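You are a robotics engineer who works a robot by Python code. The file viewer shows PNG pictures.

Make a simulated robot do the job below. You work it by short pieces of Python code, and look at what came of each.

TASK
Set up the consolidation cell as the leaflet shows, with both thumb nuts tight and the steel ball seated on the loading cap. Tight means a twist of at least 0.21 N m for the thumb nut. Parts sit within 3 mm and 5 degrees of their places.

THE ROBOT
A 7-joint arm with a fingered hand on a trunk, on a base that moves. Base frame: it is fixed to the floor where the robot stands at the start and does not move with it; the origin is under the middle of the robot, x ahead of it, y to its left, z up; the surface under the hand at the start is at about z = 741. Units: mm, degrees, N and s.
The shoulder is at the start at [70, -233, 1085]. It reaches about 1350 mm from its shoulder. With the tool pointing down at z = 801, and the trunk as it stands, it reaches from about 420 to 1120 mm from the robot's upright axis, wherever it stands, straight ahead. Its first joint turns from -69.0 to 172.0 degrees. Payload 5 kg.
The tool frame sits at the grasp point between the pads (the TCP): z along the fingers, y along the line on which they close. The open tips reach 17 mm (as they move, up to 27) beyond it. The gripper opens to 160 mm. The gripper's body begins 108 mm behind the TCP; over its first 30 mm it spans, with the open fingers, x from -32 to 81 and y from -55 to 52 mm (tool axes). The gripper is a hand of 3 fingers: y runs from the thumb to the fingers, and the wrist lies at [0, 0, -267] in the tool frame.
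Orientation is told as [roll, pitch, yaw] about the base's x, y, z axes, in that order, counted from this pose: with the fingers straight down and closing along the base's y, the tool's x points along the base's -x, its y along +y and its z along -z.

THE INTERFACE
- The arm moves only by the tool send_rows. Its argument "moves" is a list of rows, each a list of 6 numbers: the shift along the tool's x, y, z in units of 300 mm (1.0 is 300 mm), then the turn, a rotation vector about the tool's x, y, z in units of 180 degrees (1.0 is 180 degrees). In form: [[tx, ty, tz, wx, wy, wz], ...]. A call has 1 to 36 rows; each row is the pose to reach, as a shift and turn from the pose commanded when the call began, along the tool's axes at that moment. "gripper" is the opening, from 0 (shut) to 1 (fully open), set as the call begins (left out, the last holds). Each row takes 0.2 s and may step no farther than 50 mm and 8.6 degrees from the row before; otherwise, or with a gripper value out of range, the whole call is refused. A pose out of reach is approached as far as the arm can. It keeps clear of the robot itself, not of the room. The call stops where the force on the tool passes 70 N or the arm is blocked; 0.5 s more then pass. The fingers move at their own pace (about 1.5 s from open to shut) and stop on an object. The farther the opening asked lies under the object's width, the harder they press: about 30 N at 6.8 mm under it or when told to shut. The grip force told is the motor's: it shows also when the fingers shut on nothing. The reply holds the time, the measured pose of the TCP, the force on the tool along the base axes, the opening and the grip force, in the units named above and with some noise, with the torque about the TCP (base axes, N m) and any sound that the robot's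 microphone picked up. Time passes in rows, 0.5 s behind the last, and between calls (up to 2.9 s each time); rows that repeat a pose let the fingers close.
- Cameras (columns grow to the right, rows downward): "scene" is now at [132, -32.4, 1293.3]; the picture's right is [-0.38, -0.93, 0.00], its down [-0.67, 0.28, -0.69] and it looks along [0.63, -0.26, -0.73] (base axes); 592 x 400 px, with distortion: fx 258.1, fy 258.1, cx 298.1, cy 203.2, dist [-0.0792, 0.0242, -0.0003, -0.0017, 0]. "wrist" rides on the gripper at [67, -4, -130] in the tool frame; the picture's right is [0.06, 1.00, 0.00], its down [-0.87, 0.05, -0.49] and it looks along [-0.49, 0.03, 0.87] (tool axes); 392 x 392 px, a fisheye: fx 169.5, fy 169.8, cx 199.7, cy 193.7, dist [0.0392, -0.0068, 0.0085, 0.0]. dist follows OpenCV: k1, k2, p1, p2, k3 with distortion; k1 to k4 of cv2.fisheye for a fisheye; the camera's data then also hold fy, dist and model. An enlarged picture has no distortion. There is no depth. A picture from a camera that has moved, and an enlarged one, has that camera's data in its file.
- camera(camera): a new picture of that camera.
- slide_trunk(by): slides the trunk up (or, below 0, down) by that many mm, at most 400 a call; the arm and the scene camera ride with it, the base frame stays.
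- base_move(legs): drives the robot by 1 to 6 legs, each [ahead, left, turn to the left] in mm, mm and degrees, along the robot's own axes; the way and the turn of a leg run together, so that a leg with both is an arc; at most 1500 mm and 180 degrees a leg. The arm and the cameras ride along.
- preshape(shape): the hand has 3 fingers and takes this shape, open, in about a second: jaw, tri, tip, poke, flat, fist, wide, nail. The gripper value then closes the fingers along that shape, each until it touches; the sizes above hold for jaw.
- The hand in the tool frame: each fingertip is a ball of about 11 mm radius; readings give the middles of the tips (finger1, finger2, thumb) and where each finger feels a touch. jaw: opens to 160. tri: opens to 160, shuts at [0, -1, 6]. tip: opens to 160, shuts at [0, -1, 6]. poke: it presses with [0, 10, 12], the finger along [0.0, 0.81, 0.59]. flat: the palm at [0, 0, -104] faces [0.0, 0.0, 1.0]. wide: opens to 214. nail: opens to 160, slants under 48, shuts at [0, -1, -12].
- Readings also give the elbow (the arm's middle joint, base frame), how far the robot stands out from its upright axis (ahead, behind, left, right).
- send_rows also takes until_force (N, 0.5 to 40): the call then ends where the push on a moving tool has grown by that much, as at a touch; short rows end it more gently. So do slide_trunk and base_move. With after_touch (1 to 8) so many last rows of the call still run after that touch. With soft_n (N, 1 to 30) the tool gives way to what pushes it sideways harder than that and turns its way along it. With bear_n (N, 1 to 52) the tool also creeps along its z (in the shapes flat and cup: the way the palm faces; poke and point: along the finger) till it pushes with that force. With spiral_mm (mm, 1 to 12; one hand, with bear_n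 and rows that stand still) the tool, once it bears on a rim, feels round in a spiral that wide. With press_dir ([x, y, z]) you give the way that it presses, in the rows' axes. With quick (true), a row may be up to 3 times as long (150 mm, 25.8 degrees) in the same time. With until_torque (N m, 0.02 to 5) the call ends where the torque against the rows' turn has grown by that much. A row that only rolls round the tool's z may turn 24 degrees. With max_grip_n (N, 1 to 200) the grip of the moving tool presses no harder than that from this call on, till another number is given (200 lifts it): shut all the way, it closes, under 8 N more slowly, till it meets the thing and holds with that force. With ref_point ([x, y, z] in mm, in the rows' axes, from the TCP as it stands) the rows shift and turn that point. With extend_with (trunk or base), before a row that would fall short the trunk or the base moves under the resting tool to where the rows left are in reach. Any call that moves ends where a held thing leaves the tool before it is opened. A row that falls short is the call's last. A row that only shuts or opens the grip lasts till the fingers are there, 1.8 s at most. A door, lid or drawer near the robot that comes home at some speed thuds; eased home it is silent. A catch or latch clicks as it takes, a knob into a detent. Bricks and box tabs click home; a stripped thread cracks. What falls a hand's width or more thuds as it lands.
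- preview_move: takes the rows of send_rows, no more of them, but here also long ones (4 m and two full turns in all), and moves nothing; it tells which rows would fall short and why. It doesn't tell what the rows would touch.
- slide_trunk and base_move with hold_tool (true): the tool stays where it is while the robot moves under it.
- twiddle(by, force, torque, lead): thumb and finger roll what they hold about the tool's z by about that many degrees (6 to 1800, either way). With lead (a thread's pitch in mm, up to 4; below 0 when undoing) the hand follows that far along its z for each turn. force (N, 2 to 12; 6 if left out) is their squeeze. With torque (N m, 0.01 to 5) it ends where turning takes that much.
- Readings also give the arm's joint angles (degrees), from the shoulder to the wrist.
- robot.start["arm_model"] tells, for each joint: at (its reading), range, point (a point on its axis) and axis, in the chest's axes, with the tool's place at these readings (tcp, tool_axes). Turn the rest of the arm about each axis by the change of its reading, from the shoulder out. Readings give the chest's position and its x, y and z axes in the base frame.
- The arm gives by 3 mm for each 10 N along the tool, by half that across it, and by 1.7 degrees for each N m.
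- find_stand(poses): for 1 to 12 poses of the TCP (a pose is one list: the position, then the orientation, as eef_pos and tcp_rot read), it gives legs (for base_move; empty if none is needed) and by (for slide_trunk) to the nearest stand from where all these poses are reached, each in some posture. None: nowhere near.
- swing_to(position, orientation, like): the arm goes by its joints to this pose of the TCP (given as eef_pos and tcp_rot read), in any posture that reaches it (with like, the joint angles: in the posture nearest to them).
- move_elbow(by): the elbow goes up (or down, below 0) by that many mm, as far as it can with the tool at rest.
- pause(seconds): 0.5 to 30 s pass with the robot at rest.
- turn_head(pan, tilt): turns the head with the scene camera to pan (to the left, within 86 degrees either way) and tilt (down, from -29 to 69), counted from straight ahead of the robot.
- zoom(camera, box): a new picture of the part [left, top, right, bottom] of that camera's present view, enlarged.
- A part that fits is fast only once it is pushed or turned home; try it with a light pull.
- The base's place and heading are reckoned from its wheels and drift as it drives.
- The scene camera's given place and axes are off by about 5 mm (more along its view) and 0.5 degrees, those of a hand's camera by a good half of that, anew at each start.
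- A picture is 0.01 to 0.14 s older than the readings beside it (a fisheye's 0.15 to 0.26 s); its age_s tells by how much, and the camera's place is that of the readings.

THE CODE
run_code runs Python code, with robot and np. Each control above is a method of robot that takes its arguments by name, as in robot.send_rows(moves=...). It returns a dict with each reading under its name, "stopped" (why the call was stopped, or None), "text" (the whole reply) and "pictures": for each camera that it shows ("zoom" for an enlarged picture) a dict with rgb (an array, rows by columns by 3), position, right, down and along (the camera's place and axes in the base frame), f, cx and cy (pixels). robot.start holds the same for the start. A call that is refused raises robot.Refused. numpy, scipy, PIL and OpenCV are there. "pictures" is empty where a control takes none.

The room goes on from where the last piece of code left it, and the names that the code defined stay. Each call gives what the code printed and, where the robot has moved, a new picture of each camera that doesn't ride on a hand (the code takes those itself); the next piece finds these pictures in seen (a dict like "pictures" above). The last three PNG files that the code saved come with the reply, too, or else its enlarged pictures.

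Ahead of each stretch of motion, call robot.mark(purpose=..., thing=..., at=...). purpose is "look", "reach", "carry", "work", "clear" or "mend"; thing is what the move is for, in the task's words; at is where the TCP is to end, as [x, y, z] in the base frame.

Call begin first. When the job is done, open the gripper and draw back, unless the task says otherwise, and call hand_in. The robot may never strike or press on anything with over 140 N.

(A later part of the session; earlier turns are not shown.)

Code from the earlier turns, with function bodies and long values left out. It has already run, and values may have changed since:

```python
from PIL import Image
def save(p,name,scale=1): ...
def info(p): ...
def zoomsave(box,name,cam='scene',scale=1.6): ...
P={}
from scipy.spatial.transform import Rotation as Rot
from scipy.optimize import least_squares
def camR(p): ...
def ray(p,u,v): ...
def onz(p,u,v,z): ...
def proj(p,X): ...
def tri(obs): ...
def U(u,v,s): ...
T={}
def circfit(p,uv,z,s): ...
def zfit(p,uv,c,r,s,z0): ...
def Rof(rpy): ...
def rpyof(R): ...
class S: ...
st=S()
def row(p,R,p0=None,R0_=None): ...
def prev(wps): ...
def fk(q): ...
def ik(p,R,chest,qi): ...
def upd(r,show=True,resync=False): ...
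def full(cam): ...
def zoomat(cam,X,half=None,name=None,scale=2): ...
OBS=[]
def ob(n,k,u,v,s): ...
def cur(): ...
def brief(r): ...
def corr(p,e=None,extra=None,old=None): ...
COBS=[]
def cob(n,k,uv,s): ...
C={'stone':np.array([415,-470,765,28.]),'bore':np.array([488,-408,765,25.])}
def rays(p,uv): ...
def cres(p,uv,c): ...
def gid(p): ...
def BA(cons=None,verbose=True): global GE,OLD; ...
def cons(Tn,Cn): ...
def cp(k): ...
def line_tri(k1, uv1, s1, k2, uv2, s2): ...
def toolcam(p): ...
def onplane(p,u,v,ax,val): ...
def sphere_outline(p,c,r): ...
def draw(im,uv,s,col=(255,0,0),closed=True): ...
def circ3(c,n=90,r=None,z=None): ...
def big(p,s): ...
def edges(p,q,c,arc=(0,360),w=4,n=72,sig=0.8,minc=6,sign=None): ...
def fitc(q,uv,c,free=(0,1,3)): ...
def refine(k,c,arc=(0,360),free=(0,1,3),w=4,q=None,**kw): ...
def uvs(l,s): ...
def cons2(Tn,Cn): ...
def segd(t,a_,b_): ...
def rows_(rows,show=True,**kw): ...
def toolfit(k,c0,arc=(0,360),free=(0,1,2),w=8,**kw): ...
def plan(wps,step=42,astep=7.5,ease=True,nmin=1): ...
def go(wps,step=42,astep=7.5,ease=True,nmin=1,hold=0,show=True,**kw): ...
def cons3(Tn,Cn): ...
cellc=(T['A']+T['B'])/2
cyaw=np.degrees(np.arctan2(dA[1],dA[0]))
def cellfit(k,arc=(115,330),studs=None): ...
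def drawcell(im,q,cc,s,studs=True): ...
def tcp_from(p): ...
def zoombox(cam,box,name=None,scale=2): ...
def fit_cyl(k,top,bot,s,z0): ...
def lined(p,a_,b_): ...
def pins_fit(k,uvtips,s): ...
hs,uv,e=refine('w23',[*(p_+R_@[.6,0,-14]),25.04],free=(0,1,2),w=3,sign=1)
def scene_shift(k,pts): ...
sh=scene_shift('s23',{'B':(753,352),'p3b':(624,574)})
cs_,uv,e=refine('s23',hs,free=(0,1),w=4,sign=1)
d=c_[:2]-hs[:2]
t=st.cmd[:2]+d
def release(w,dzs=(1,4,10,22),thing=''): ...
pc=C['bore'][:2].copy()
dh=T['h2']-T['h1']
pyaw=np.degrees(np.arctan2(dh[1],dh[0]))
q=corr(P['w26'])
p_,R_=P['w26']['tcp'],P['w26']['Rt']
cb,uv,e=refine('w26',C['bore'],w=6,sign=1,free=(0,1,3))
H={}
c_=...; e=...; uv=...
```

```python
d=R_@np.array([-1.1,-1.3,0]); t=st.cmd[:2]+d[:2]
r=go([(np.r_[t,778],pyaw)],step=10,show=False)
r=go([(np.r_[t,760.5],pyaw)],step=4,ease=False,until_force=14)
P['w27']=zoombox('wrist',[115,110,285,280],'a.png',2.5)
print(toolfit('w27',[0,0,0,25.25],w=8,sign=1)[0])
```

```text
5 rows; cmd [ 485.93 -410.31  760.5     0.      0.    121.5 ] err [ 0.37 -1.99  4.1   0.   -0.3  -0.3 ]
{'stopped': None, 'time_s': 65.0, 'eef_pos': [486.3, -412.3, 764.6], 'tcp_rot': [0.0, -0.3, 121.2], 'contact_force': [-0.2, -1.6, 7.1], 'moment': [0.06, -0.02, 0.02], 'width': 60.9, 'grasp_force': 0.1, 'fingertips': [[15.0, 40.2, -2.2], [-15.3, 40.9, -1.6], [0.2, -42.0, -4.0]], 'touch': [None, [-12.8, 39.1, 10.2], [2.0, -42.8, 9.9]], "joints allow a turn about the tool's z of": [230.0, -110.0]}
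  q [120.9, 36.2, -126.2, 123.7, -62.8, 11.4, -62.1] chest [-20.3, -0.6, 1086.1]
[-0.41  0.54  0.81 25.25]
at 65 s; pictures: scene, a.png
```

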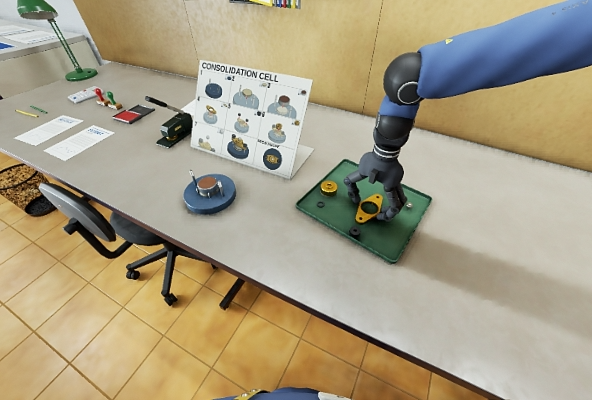

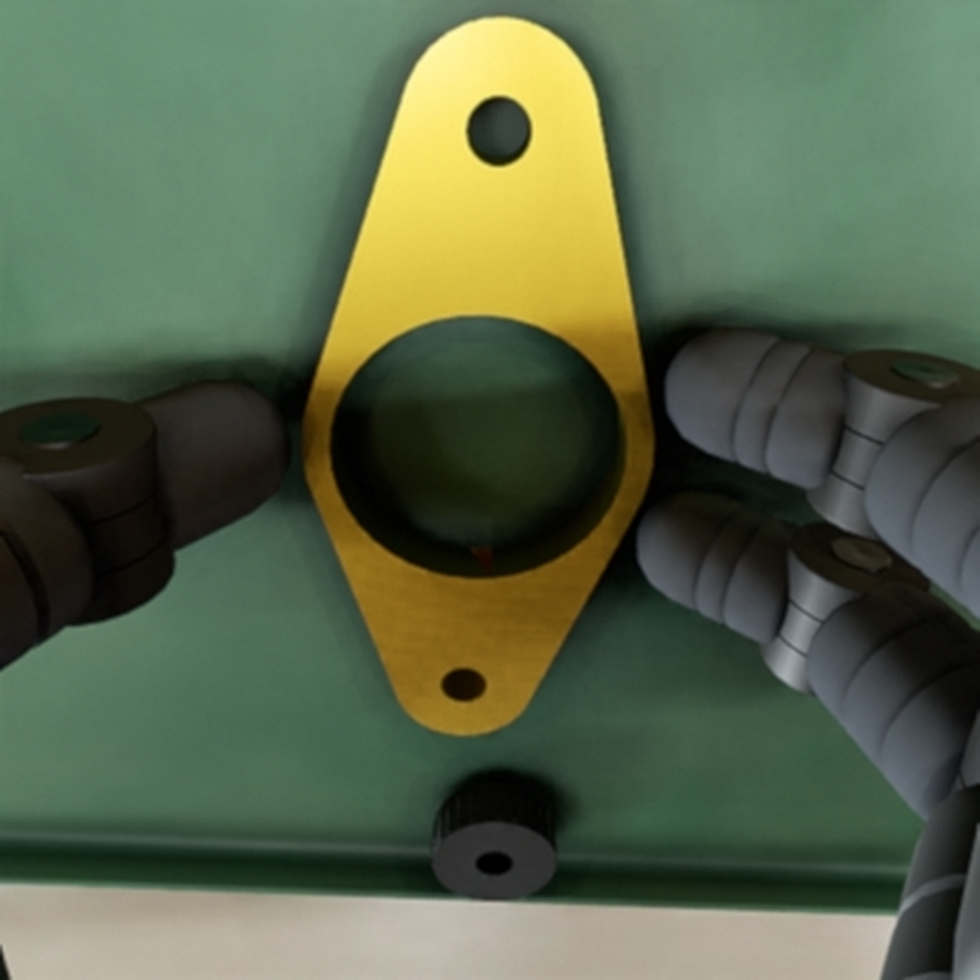

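```python
r=go([(st.cmd[:3],pyaw)],ease=False,hold=4,gripper=0.0,max_grip_n=14,bear_n=7)
P['w28']=zoombox('wrist',[115,110,285,280],'a.png',2.5)
print(toolfit('w28',[0,0,-3,25.25],w=8,sign=1)[0])
P['s28']=zoomat('scene',[485,-412,770],half=36,name='b.png')
```

```text
5 rows; cmd [ 485.93 -410.31  759.4     0.      0.    121.5 ] err [ 0.87 -1.49  0.    0.    0.1  -0.3 ]
{'stopped': None, 'time_s': 66.5, 'eef_pos': [486.8, -411.8, 759.4], 'tcp_rot': [0.0, 0.1, 121.2], 'contact_force': [0.1, 1.5, 4.1], 'mean force': [0.14, 0.4, 3.97], 'moment': [-0.04, 0.04, -0.08], 'width': 49.3, 'grasp_force': 14.3, 'fingertips': [[14.4, 34.7, -11.7], [-14.6, 34.4, -11.0], [-0.6, -38.1, -8.1]], 'touch': [[8.6, 27.4, -1.0], [-9.6, 28.0, -0.4], [-0.7, -29.6, -3.9]], "joints allow a turn about the tool's z of": [230.0, -110.0]}
  q [120.5, 35.9, -126.3, 123.8, -62.8, 10.7, -61.8] chest [-20.1, -0.6, 1085.9]
[-0.36 -0.12 -3.61 25.25]
at 67 s; pictures: scene, a.png, b.png
```

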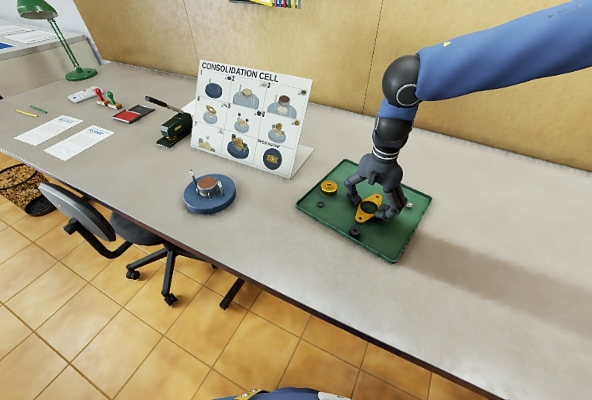

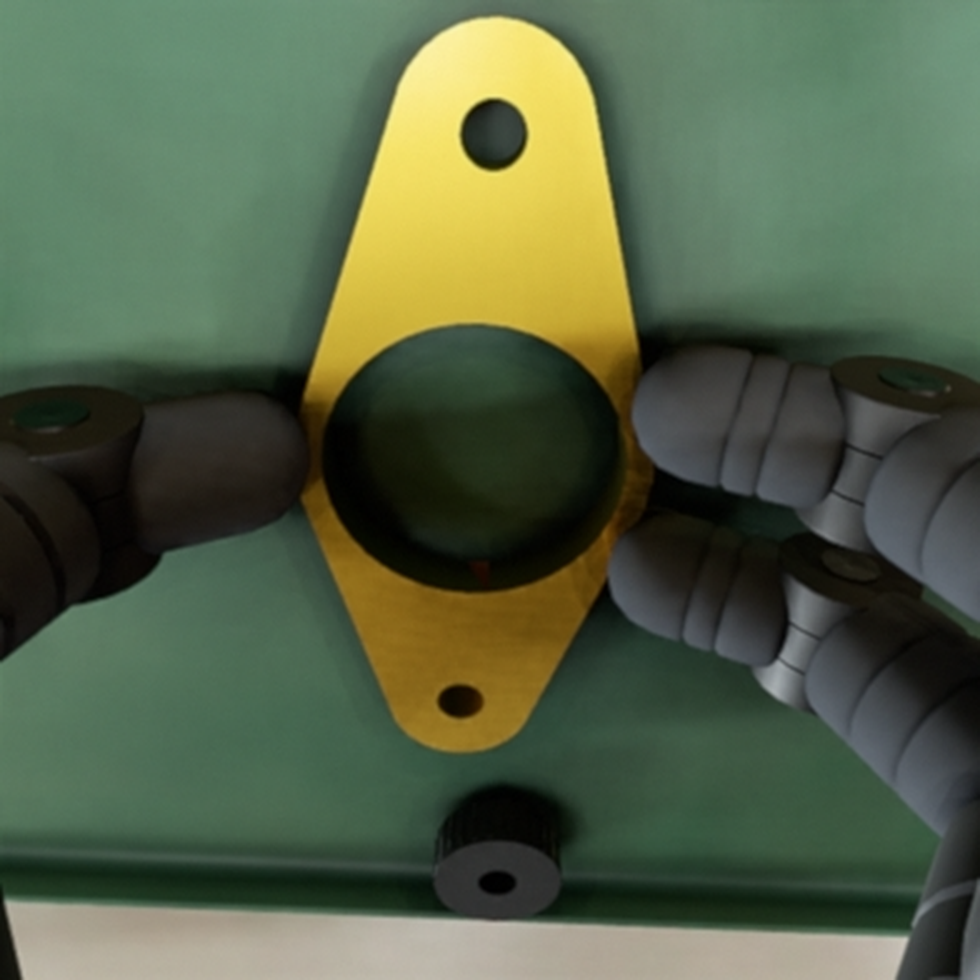

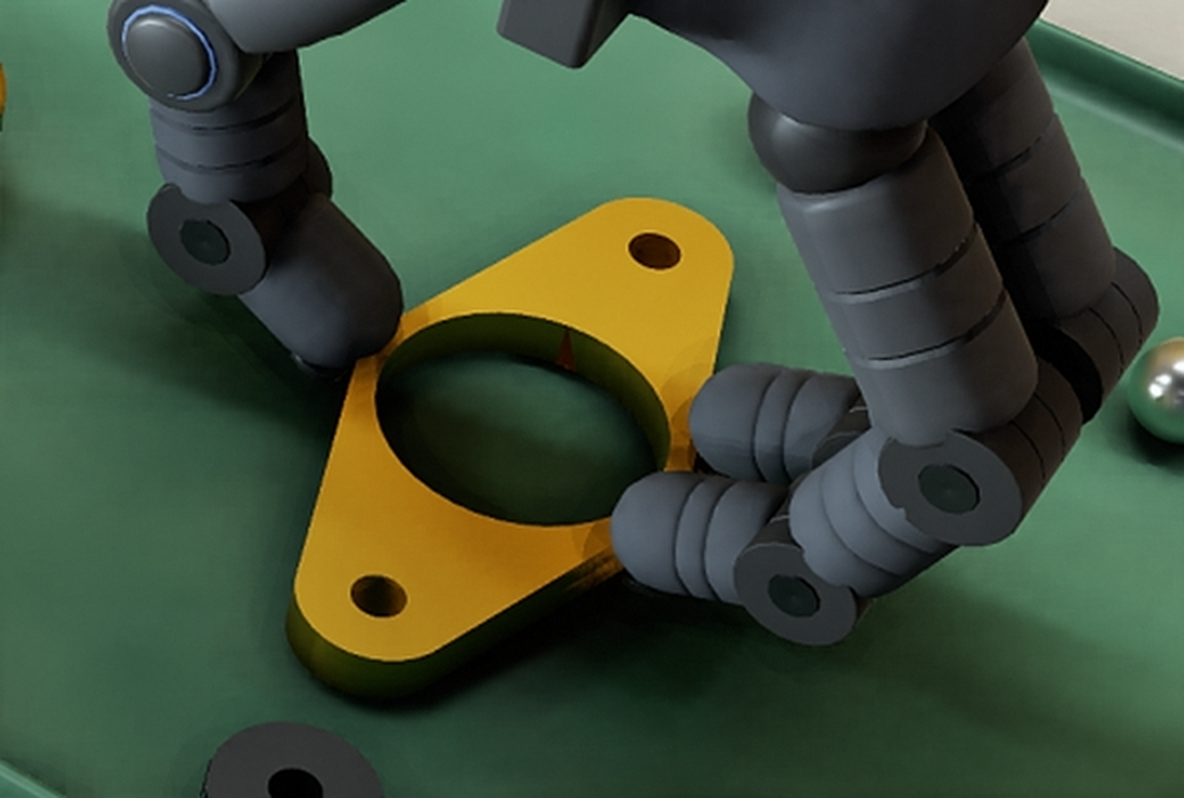

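```python
r=go([(st.cmd[:3],pyaw)],ease=False,hold=4,gripper=0.0,max_grip_n=26,bear_n=8)
P['w29']=zoombox('wrist',[115,110,285,280],'a.png',2.5)
print(toolfit('w29',[0,0,-3,25.25],w=8,sign=1)[0])
P['s29']=zoomat('scene',[485,-412,770],half=33,name='b.png')
```

```text
5 rows; cmd [ 485.93 -410.31  759.8     0.      0.    121.5 ] err [ 1.07 -1.49  0.   -0.1   0.3  -0.5 ]
{'stopped': None, 'time_s': 67.7, 'eef_pos': [487.0, -411.8, 759.8], 'tcp_rot': [-0.1, 0.3, 121.0], 'contact_force': [-0.1, 1.0, 9.5], 'mean force': [-0.51, 0.79, 8.05], 'moment': [0.11, -0.15, -0.09], 'width': 48.5, 'grasp_force': 25.9, 'fingertips': [[14.7, 34.2, -10.8], [-14.6, 34.4, -11.0], [0.1, -37.2, -9.6]], 'touch': [[8.8, 27.8, -0.5], [-9.8, 29.1, -1.2], [-1.5, -30.0, -3.4]], "joints allow a turn about the tool's z of": [230.0, -110.0]}
  q [120.5, 36.1, -126.2, 123.8, -62.7, 10.6, -61.8] chest [-21.7, -0.3, 1086.0]
[-0.46 -0.39 -4.03 25.25]
at 68 s; pictures: scene, a.png, b.png
```

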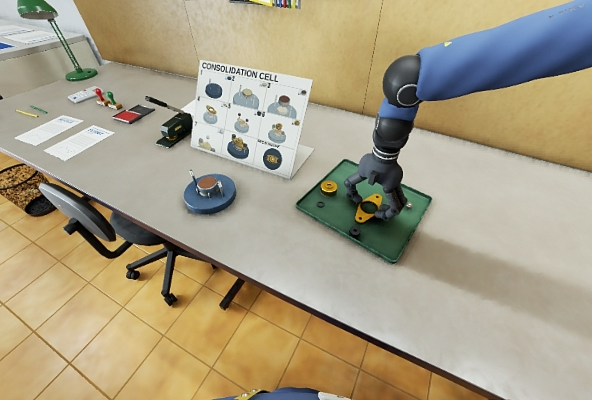

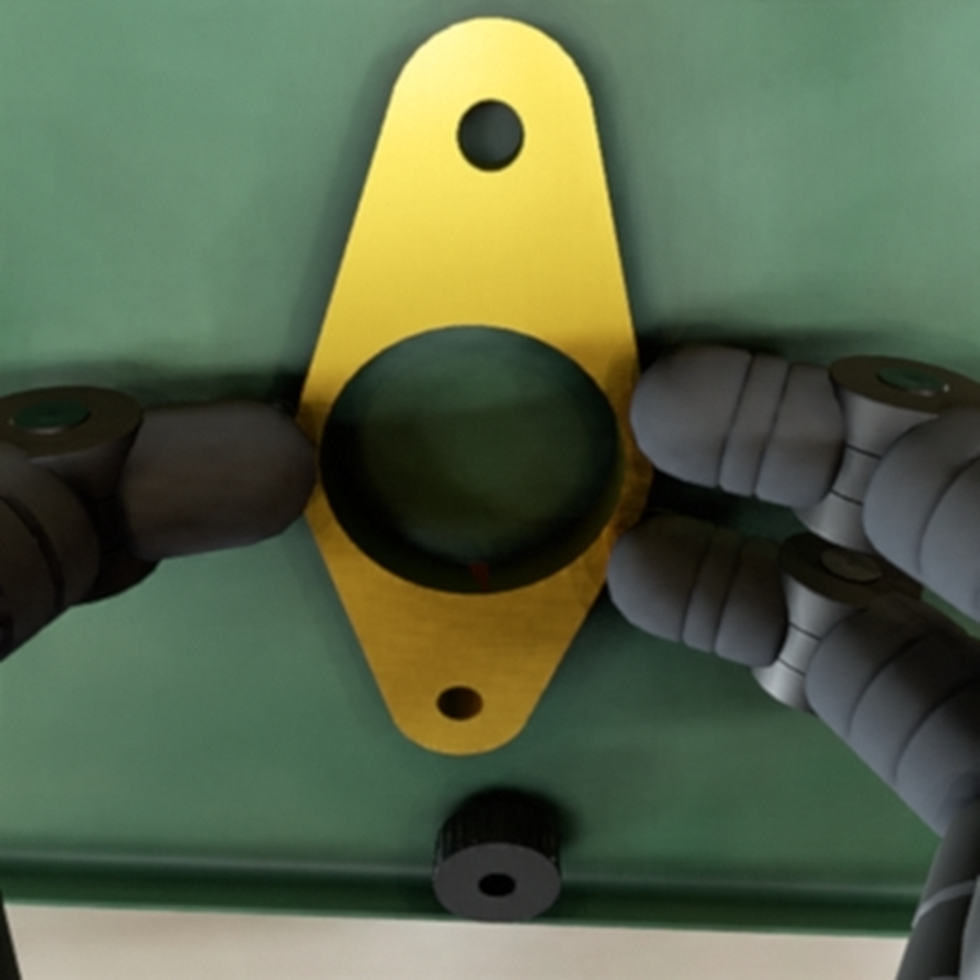

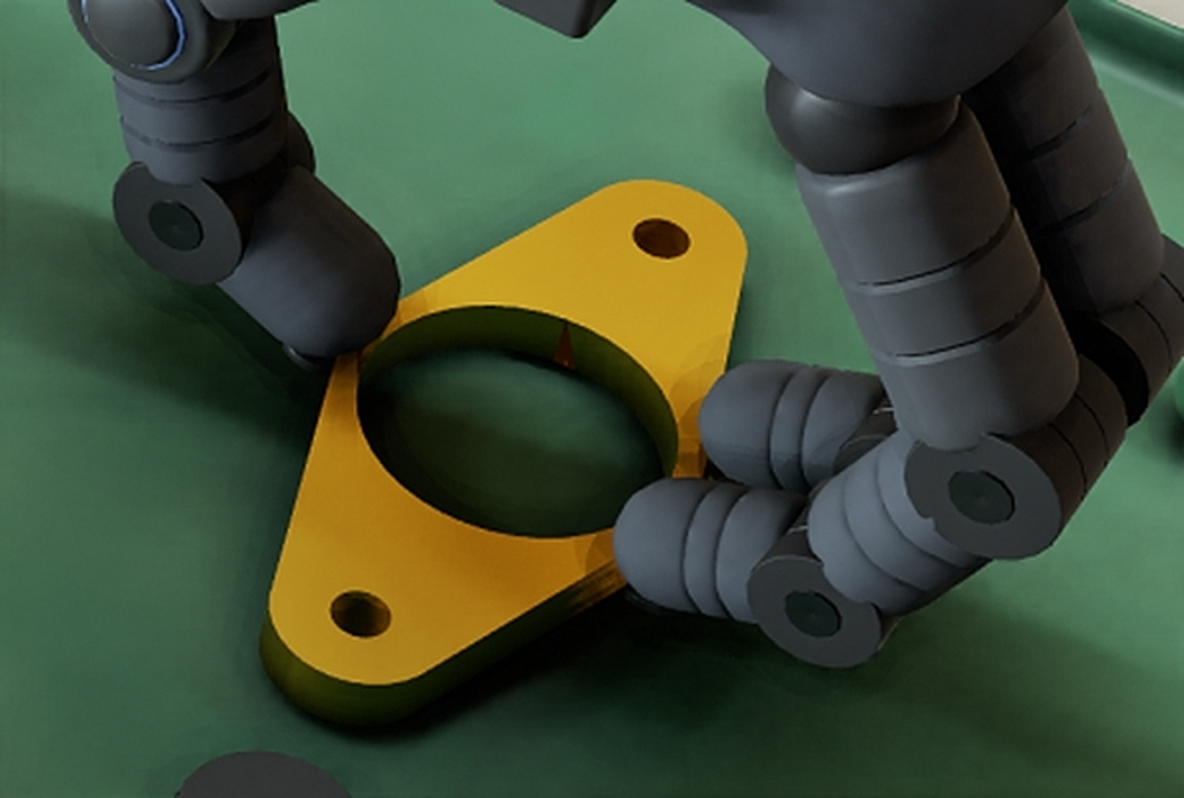

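```python
robot.mark(purpose='carry',thing='clamp plate',at=[700,3,812])
z0=st.cmd[2]
rows=[[0,0,-dz/300,0,0,0] for dz in (.8,1.6,2.3,3,3.7,4.4,5.4,7,9)]
r=rows_(rows); st.cmd[2]=r['eef_pos'][2]
P['w30']=zoombox('wrist',[115,110,285,280],'a.png',2.5)
print(toolfit('w30',[0,0,-3,25.25],w=8,sign=1)[0])
P['s30']=zoomat('scene',[485,-412,770],half=33,name='b.png')
```

```text
{'stopped': None, 'time_s': 69.9, 'eef_pos': [484.5, -410.8, 765.1], 'tcp_rot': [0.0, 0.1, 121.2], 'contact_force': [-0.3, -0.4, -2.4], 'moment': [0.02, 0.02, 0.0], 'width': 45.4, 'grasp_force': 25.9, 'fingertips': [[15.3, 30.2, -13.0], [-15.3, 31.5, -11.6], [-0.8, -38.6, -6.8]], 'touch': [[9.4, 24.3, -1.9], [-9.5, 24.3, -0.5], [-2.0, -32.8, 3.5]], "joints allow a turn about the tool's z of": [230.0, -110.0]}
  q [120.9, 36.1, -126.0, 123.9, -63.2, 11.3, -61.8] chest [-20.5, -1.2, 1086.0]
[ 1.71 -2.38 -5.07 25.25]
at 70 s; pictures: scene, a.png, b.png
```

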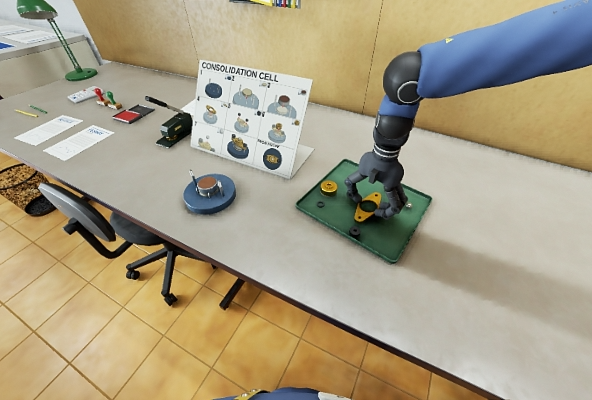

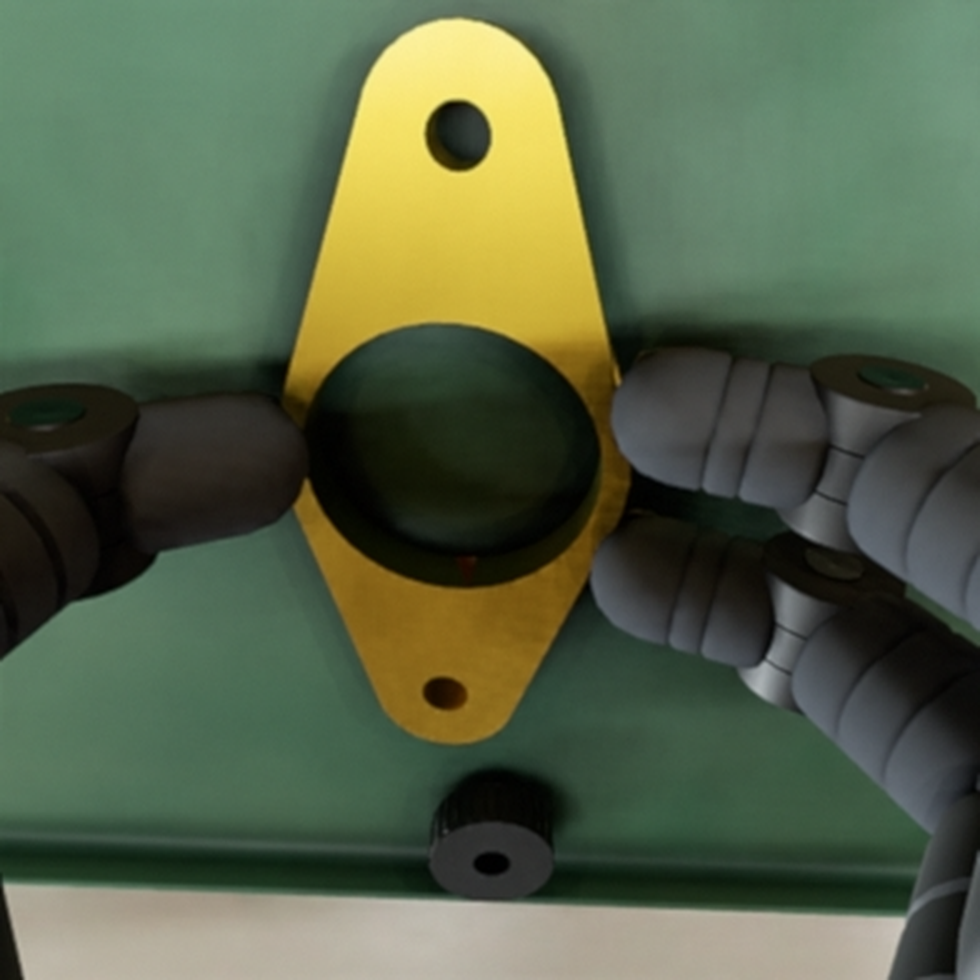

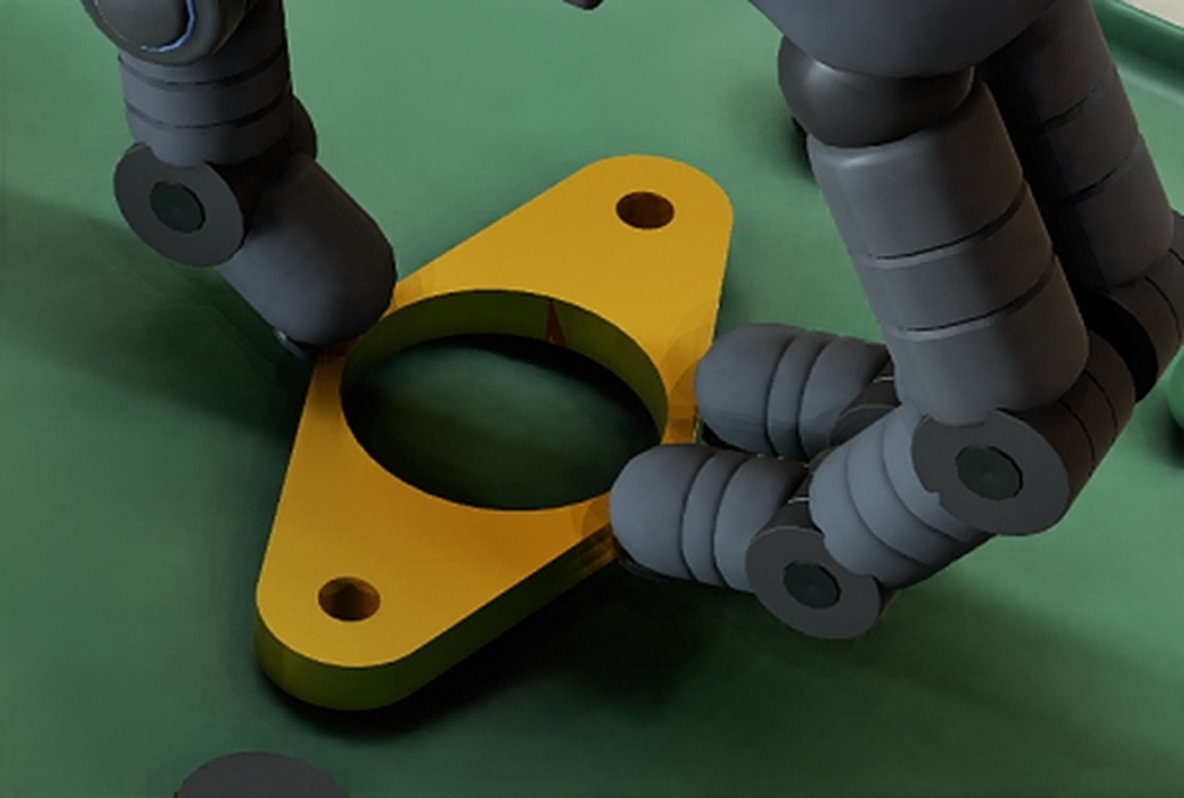

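```python
r=go([(st.cmd[:3]+[0,0,20],pyaw)],step=6)
r=upd(robot.pause(seconds=0.6),show=False); brief(r)
P['w31']=zoombox('wrist',[115,110,285,280],'a.png',2.5)
P['s31']=zoomat('scene',[485,-412,788],half=33,name='b.png')
```

```text
5 rows; cmd [ 485.93 -410.31  785.1     0.      0.    121.5 ] err [-0.13 -1.99  1.6   0.    0.1  -0.3 ]
{'stopped': None, 'time_s': 71.3, 'eef_pos': [485.8, -412.3, 786.7], 'tcp_rot': [0.0, 0.1, 121.2], 'contact_force': [0.2, -0.2, -2.3], 'moment': [-0.02, -0.01, -0.01], 'width': 45.5, 'grasp_force': 25.8, 'fingertips': [[15.3, 30.2, -13.0], [-15.3, 31.5, -11.6], [-0.8, -38.6, -6.8]], 'touch': [[8.6, 24.6, -1.2], [-8.8, 24.4, -0.7], [-2.3, -33.8, 4.6]], "joints allow a turn about the tool's z of": [230.0, -110.0]}
  q [122.5, 36.4, -125.0, 124.1, -64.4, 13.2, -61.8] chest [-20.4, -1.2, 1086.0]
{'stopped': None, 'time_s': 71.9, 'eef_pos': [485.8, -412.3, 786.6], 'tcp_rot': [0.1, 0.1, 121.2], 'contact_force': [-0.4, -0.3, -2.5], 'mean force': [0.23, 0.04, -3.05], 'moment': [-0.01, 0.01, 0.04], 'width': 45.5, 'grasp_force': 26.6, 'fingertips': [[15.3, 30.2, -13.0], [-15.3, 31.5, -11.6], [0.1, -37.9, -7.6]], 'touch': [[8.9, 24.1, -2.5], [-9.7, 25.2, -0.7], [-1.4, -33.5, 5.0]]}
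  q [122.5, 36.4, -125.0, 124.1, -64.4, 13.2, -61.8] chest [-20.4, -1.2, 1086.0]
at 72 s; pictures: scene, a.png, b.png
```

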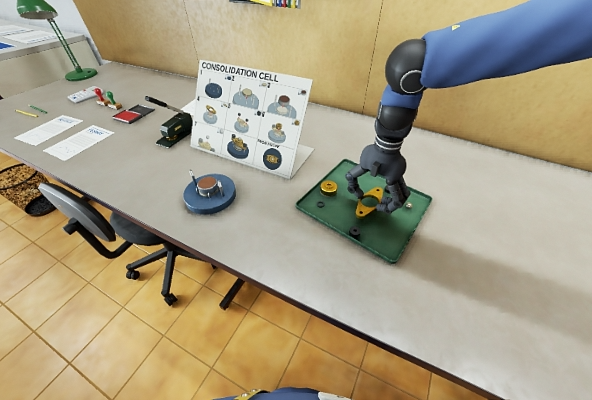

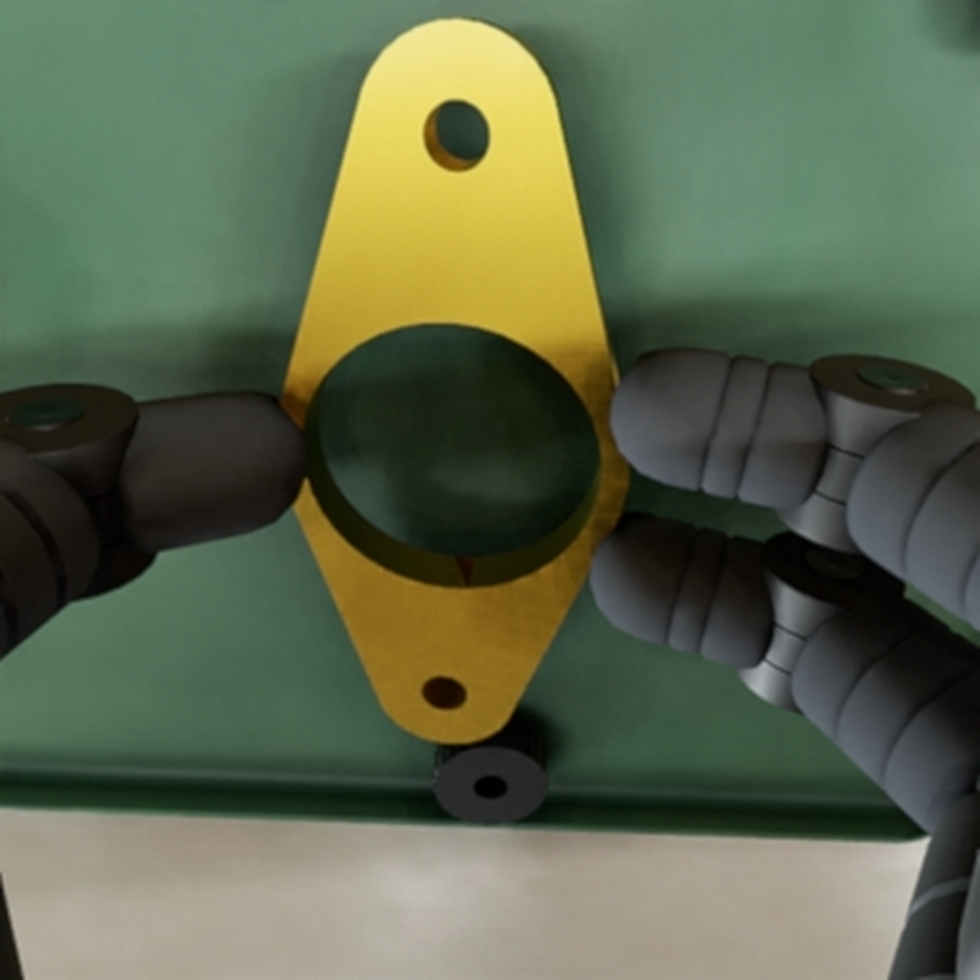

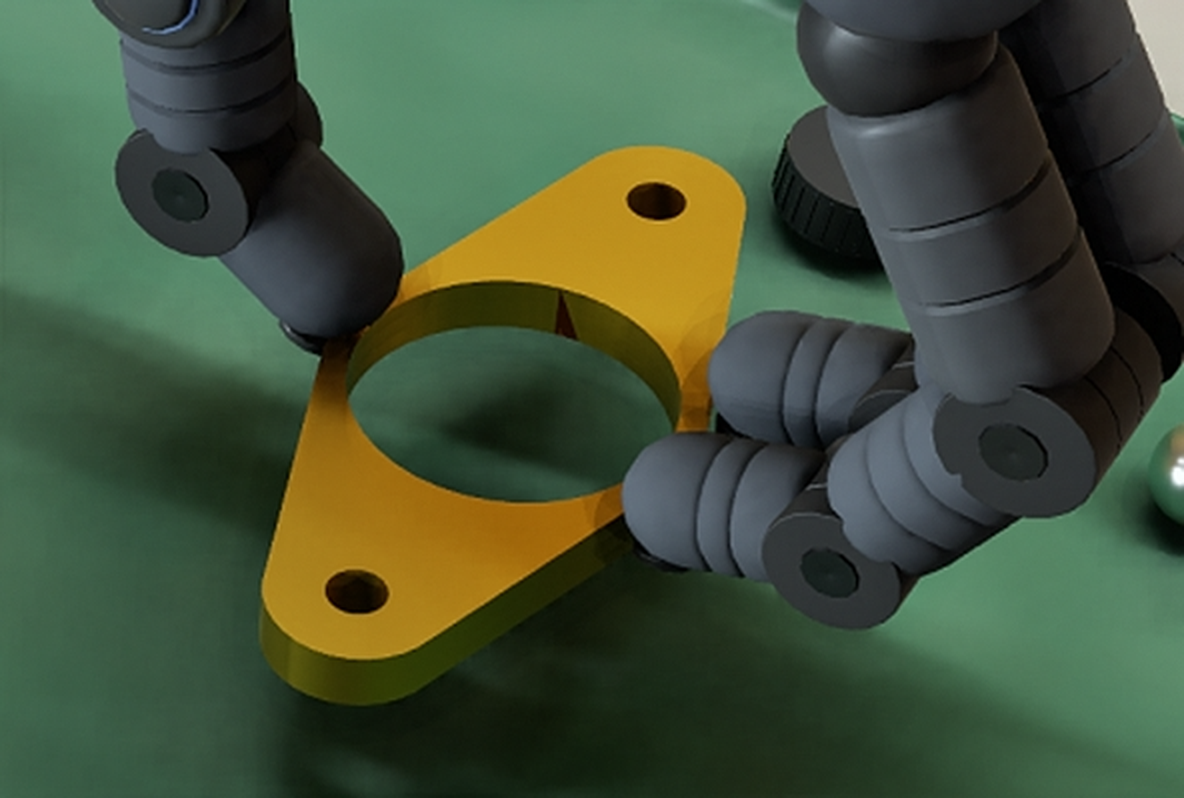

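```python
def inframe(q,t,Rm):
    q=dict(q); q['position']=Rm.T@(np.array(q['position'])-t); q['right'],q['down'],q['along']=camR(q)@Rm; return q
# plate frame: like the tool's (z down), origin at the middle of the top face
PM=[([0,0,0,25.25],(0,360),1),([51.96,0,0,4.42],(0,360),1),([-51.96,0,0,4.42],(0,360),1),([51.96,0,0,14.3],(-65,65),-1),([-51.96,0,0,14.3],(115,245),-1)]
def posefit(k,q,x0,model=PM,ws=(6,3,2),free=range(6),verbose=True):
    x=np.array(x0,float); free=list(free)
    fr=lambda x:inframe(q,x[:3],Rot.from_rotvec(np.radians(x[3:])).as_matrix())
    for w in ws:
        E=[edges(P[k],fr(x),c,arc,w,sign=sg,n=72 if c[3]>10 else 36) for c,arc,sg in model]
        def f(y):
            xx=x.copy(); xx[free]=y; qq=fr(xx)
            return np.concatenate([cres(qq,uv,m[0]) for uv,m in zip(E,model) if len(uv)])
        r=least_squares(f,x[free],loss='cauchy',f_scale=.4); x[free]=r.x
    if verbose: print(k,x,[(len(uv),round(float(np.median(cres(fr(x),uv,m[0]))),2)) for uv,m in zip(E,model) if len(uv)],r.fun.std())
    return x,fr(x)
x26,_=posefit('w26',toolcam(P['w26']),[-1,-.8,29,0,0,0])
def pinit(q,pts,x0,s):
    def f(x):
        qq=inframe(q,x[:3],Rot.from_rotvec(np.radians(x[3:])).as_matrix())
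        return np.r_[(proj(qq,[[51.96,0,0],[-51.96,0,0]])-uvs(pts[:2],s)).ravel(),cres(qq,uvs(pts[2:],s),[0,0,0,25.25])]
    return least_squares(f,x0).x
x0=pinit(toolcam(P['w31']),[(457,135),(444,692),(440,324),(599,460),(465,587),(345,545),(330,375),(560,370)],[0,-3,-3,0,0,0],2.5); print(x0)
x31,qq=posefit('w31',toolcam(P['w31']),x0,ws=(3,2))
im=big(P['w31'],2.5)
for c,arc,sg in PM: draw(im,proj(qq,circ3(c)),2.5)
draw(im,proj(qq,circ3([51.96,0,10.5,4.42])),2.5,(0,255,255)); draw(im,proj(qq,circ3([0,0,10.5,25.25])),2.5,(0,255,255))
Image.fromarray(im).save('a.png')
qs=inframe(corr(P['s31']),P['w31']['tcp'],P['w31']['Rt'])
x0=pinit(qs,[(656,201),(357,591),(500,281),(680,415),(530,502),(347,390),(400,463),(620,318)],x31,2); print(x0)
xs,qq=posefit('s31',qs,x0,model=PM[:3],ws=(3,2))
```

```text
w26 [-1.41 -0.77 29.89 -0.14 -0.24 -0.09] [(72, 0.1), (36, 0.25), (36, -0.06), (26, -0.19), (26, -0.22)] 0.20610836893649825
[-1.07 -4.17 -1.83 -1.72  1.06 -1.18]
w31 [-1.27 -4.29 -1.42 -6.66  0.74 -1.19] [(70, 0.24), (36, 0.41), (36, 0.01), (26, -0.19), (26, -0.13)] 0.3371303230924325
[-2.92 -1.43 -5.3  -4.99  0.39 -1.38]
s31 [-4.37 -1.06 -6.8  -6.39  0.8  -1.28] [(58, 0.05), (36, 0.47), (36, 0.51)] 0.38367493595091345
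at 72 s; pictures: a.png
```

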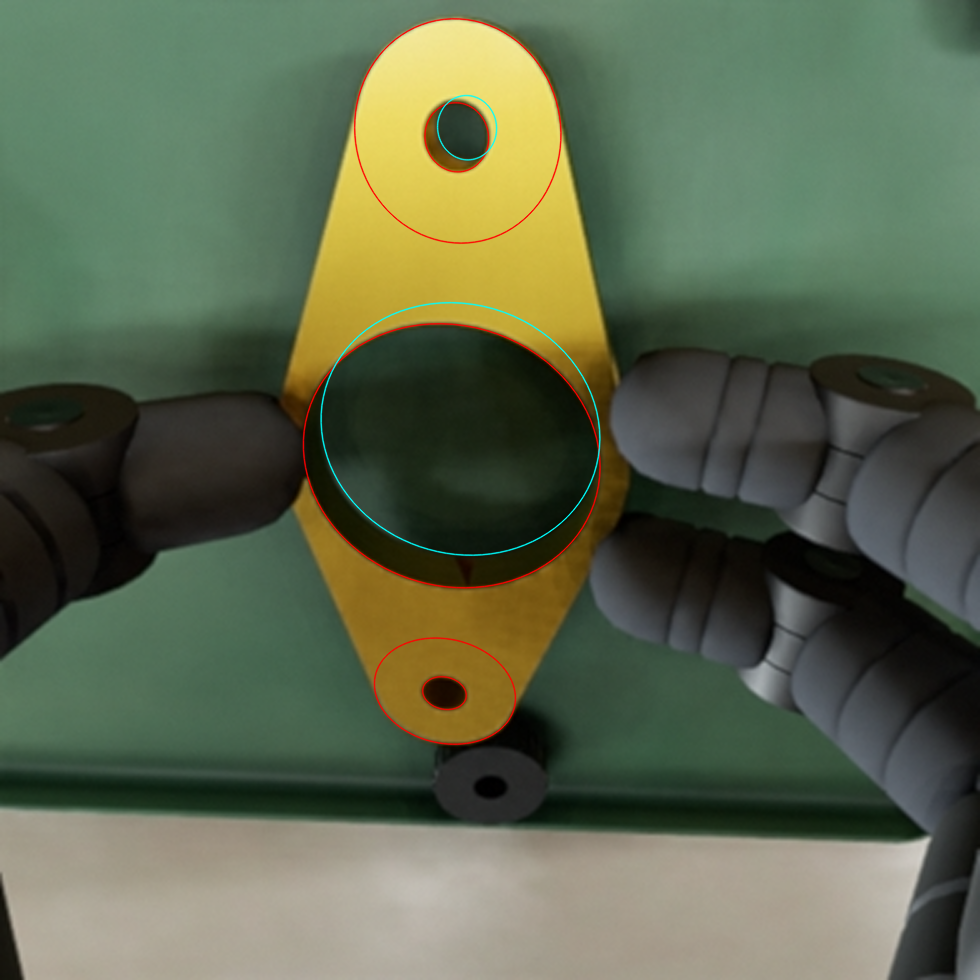

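```python
def tool_for(x,ctr,yaw):
    Rrel=Rot.from_rotvec(np.radians(x[3:])).as_matrix(); Rt=Rof([0,0,yaw])@Rrel.T
    return np.array(ctr)-Rt@x[:3],rpyof(Rt)
xp=np.r_[x31[:3],-6.5,.8,-1.2]
pt,e=tool_for(xp,[cellc[0],cellc[1],850],cyaw); print(pt,e)
pt=pt+[-2,1.5,-.5]; e=e+[0,-.1,.2]
f_=lambda a,y:np.array([e[0]*a,e[1]*a,y])
r=go([([500,-365,822],f_(.15,113)),([552,-200,862],f_(.55,80)),([668,-25,872],f_(1,47)),(pt+[0,0,14],e),(pt,e)],step=34,astep=7)
r=upd(robot.pause(seconds=0.5),show=False)
P['w32']=zoombox('wrist',[115,100,295,280],'a.png',2.5)
P['s32']=zoomat('scene',[700,5,822],half=44,name='b.png')
x32,qq=posefit('w32',toolcam(P['w32']),x31,ws=(3,2))
```

```text
[696.8    4.35 848.09] [-6.49 -0.87 41.56]
17 rows; cmd [694.8    5.85 847.59  -6.49  -0.97  41.76] err [ 1.8  -0.75  0.81 -0.11  0.17 -0.26]
{'stopped': None, 'time_s': 75.7, 'eef_pos': [696.6, 5.1, 848.4], 'tcp_rot': [-6.6, -0.8, 41.5], 'contact_force': [-0.1, 0.1, -3.0], 'moment': [0.01, 0.0, 0.0], 'width': 45.4, 'grasp_force': 26.1, 'fingertips': [[15.1, 30.8, -12.4], [-15.1, 30.8, -10.6], [0.1, -37.9, -7.6]], 'touch': [[8.6, 23.3, -1.7], [-9.6, 25.1, -0.9], [-2.3, -33.2, 3.9]], "joints allow a turn about the tool's z of": [140.0, -160.0]}
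  q [117.2, -8.6, -106.7, 92.0, -71.6, 20.1, 35.7] chest [-18.9, 2.4, 1085.5]
w32 [-1.42 -4.1  -1.1  -6.16  1.88 -1.46] [(56, 0.21), (35, 0.37), (36, -0.05), (26, -0.13)] 0.34942850115378155
at 76 s; pictures: scene, a.png, b.png
```

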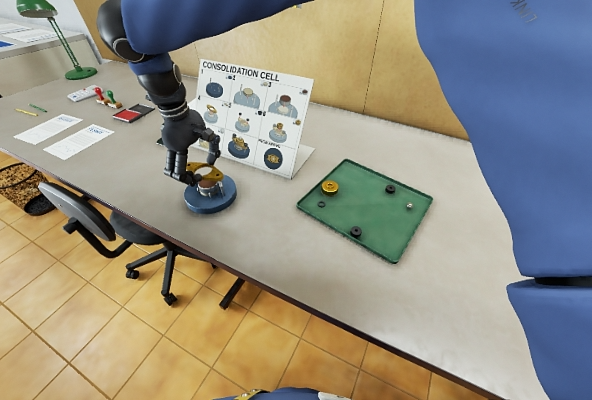

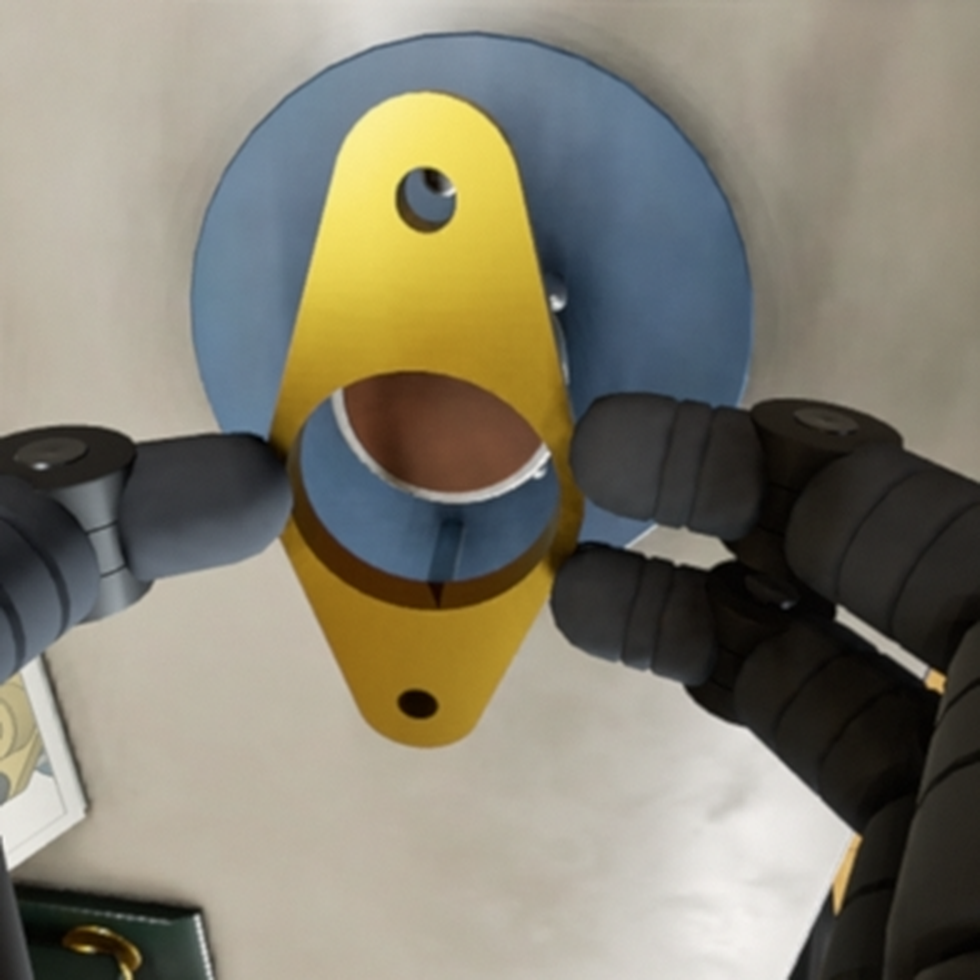

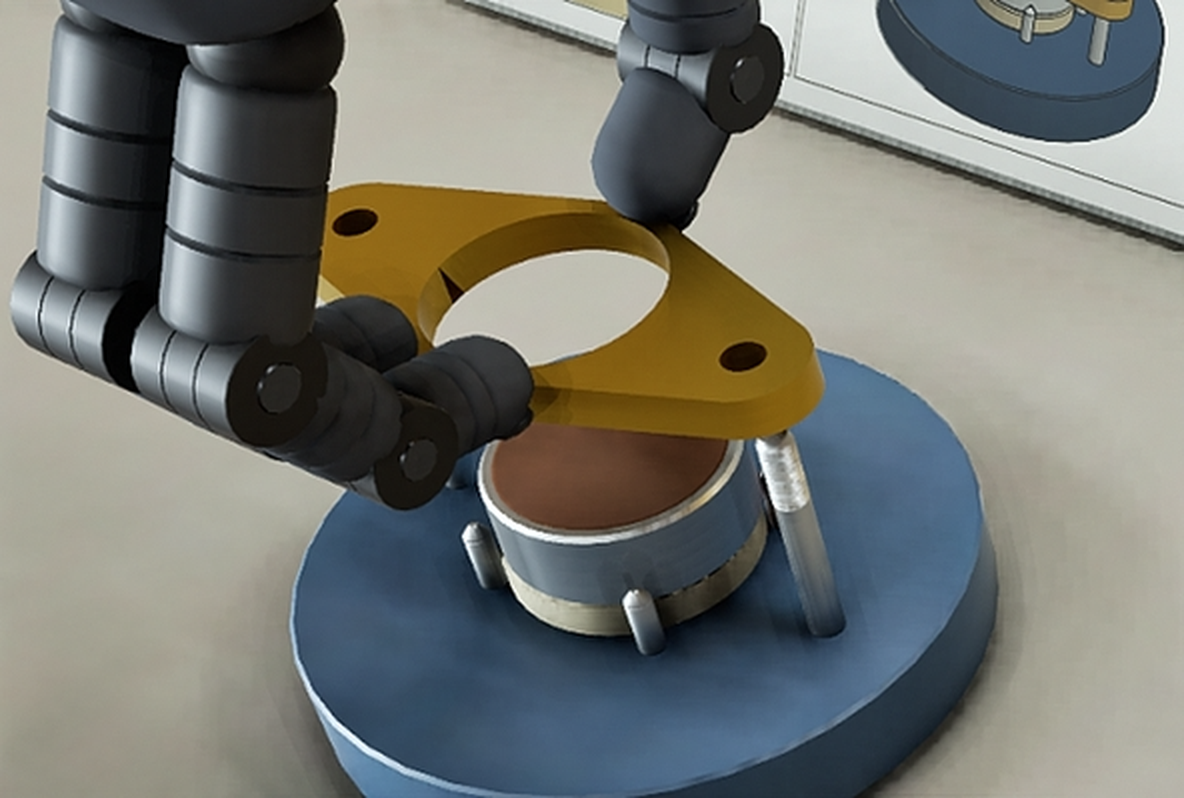

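```python
P['w32h']=zoombox('wrist',[165,105,231,171])
P['w32f']=zoombox('wrist',[110,105,290,290])
x32,qq=posefit('w32f',toolcam(P['w32f']),x32,ws=(3,2))
p_,R_=P['w32']['tcp'],P['w32']['Rt']; q=corr(P['w32'])
def plate_world(x,p_,R_):
    Rp=R_@Rot.from_rotvec(np.radians(x[3:])).as_matrix(); c=p_+R_@x[:3]; return c,Rp
c,Rp=plate_world(x32,p_,R_); print('plate',c,rpyof(Rp))
hB=c+Rp@[51.96,0,10.5]; hA=c+Rp@[-51.96,0,10.5]; print('holes (bottom)',hA,hB)
cb,uv,e=refine('w32',C['base'],arc=(115,330),w=6,free=(0,1)); print('base',cb,len(uv),e.std())
print('studs',T['A']-cellc+[*cb[:2],833.3],T['B']-cellc+[*cb[:2],833.3])
print('A foot',onz(q,*U(451,523,2.5),777.6))
im=big(P['w32h'],2.5); qh=corr(P['w32h'])
for rr_,z_ in((3.2,833.3),(4,832.3)): draw(im,proj(qh,circ3([*(T['B']-cellc+[*cb[:2],0])[:2],z_,rr_])),2.5)
draw(im,proj(qh,circ3([*hB,4.42])),2.5,(0,255,255))
Image.fromarray(im).save('a.png')
qs=corr(P['s32']); sh=scene_shift('s32',{'Bb':(826,622),'p3b':(651,644),'p2b':(492,579)}); print(sh)
for n,a_,hh in (('A',(354,222),c+Rp@[-51.96,0,0]),('B',(743,356),c+Rp@[51.96,0,0])):
    print(n,'scene hole top',onz(qs,*U(*a_,2),hh[2])-sh,'wrist',hh-[*(cb[:2]-cellc[:2]),0],'stud',T[n])
im=big(P['s32'],2)
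for n in 'AB':
    for z_ in (777.6,815,832.3): draw(im,proj(qs,circ3([*(T[n]+sh)[:2],z_,4])),2)
Image.fromarray(im).save('b.png')
```

```text
w32f [-1.42 -4.09 -1.13 -6.17  1.86 -1.47] [(58, 0.22), (35, 0.38), (36, -0.1), (26, -0.11)] 0.35209442577035865
plate [700.39   3.7  849.93] [-0.44  1.08 42.93]
holes (bottom) [738.33  38.89 838.45] [662.26 -31.88 840.42]
base [700.34   2.19 777.13  74.82] 19 0.8962058466845417
studs [738.55  37.46 833.3 ] [662.13 -33.08 833.3 ]
A foot [735.91  35.24 777.6 ]
[-0.    0.14  0.  ]
A scene hole top [741.7   39.42 848.95] wrist [738.54  39.   848.95] stud [738.66  37.37 833.25]
B scene hole top [666.27 -31.78 850.92] wrist [662.46 -31.77 850.92] stud [662.24 -33.17 833.25]
at 76 s; pictures: a.png, b.png
```

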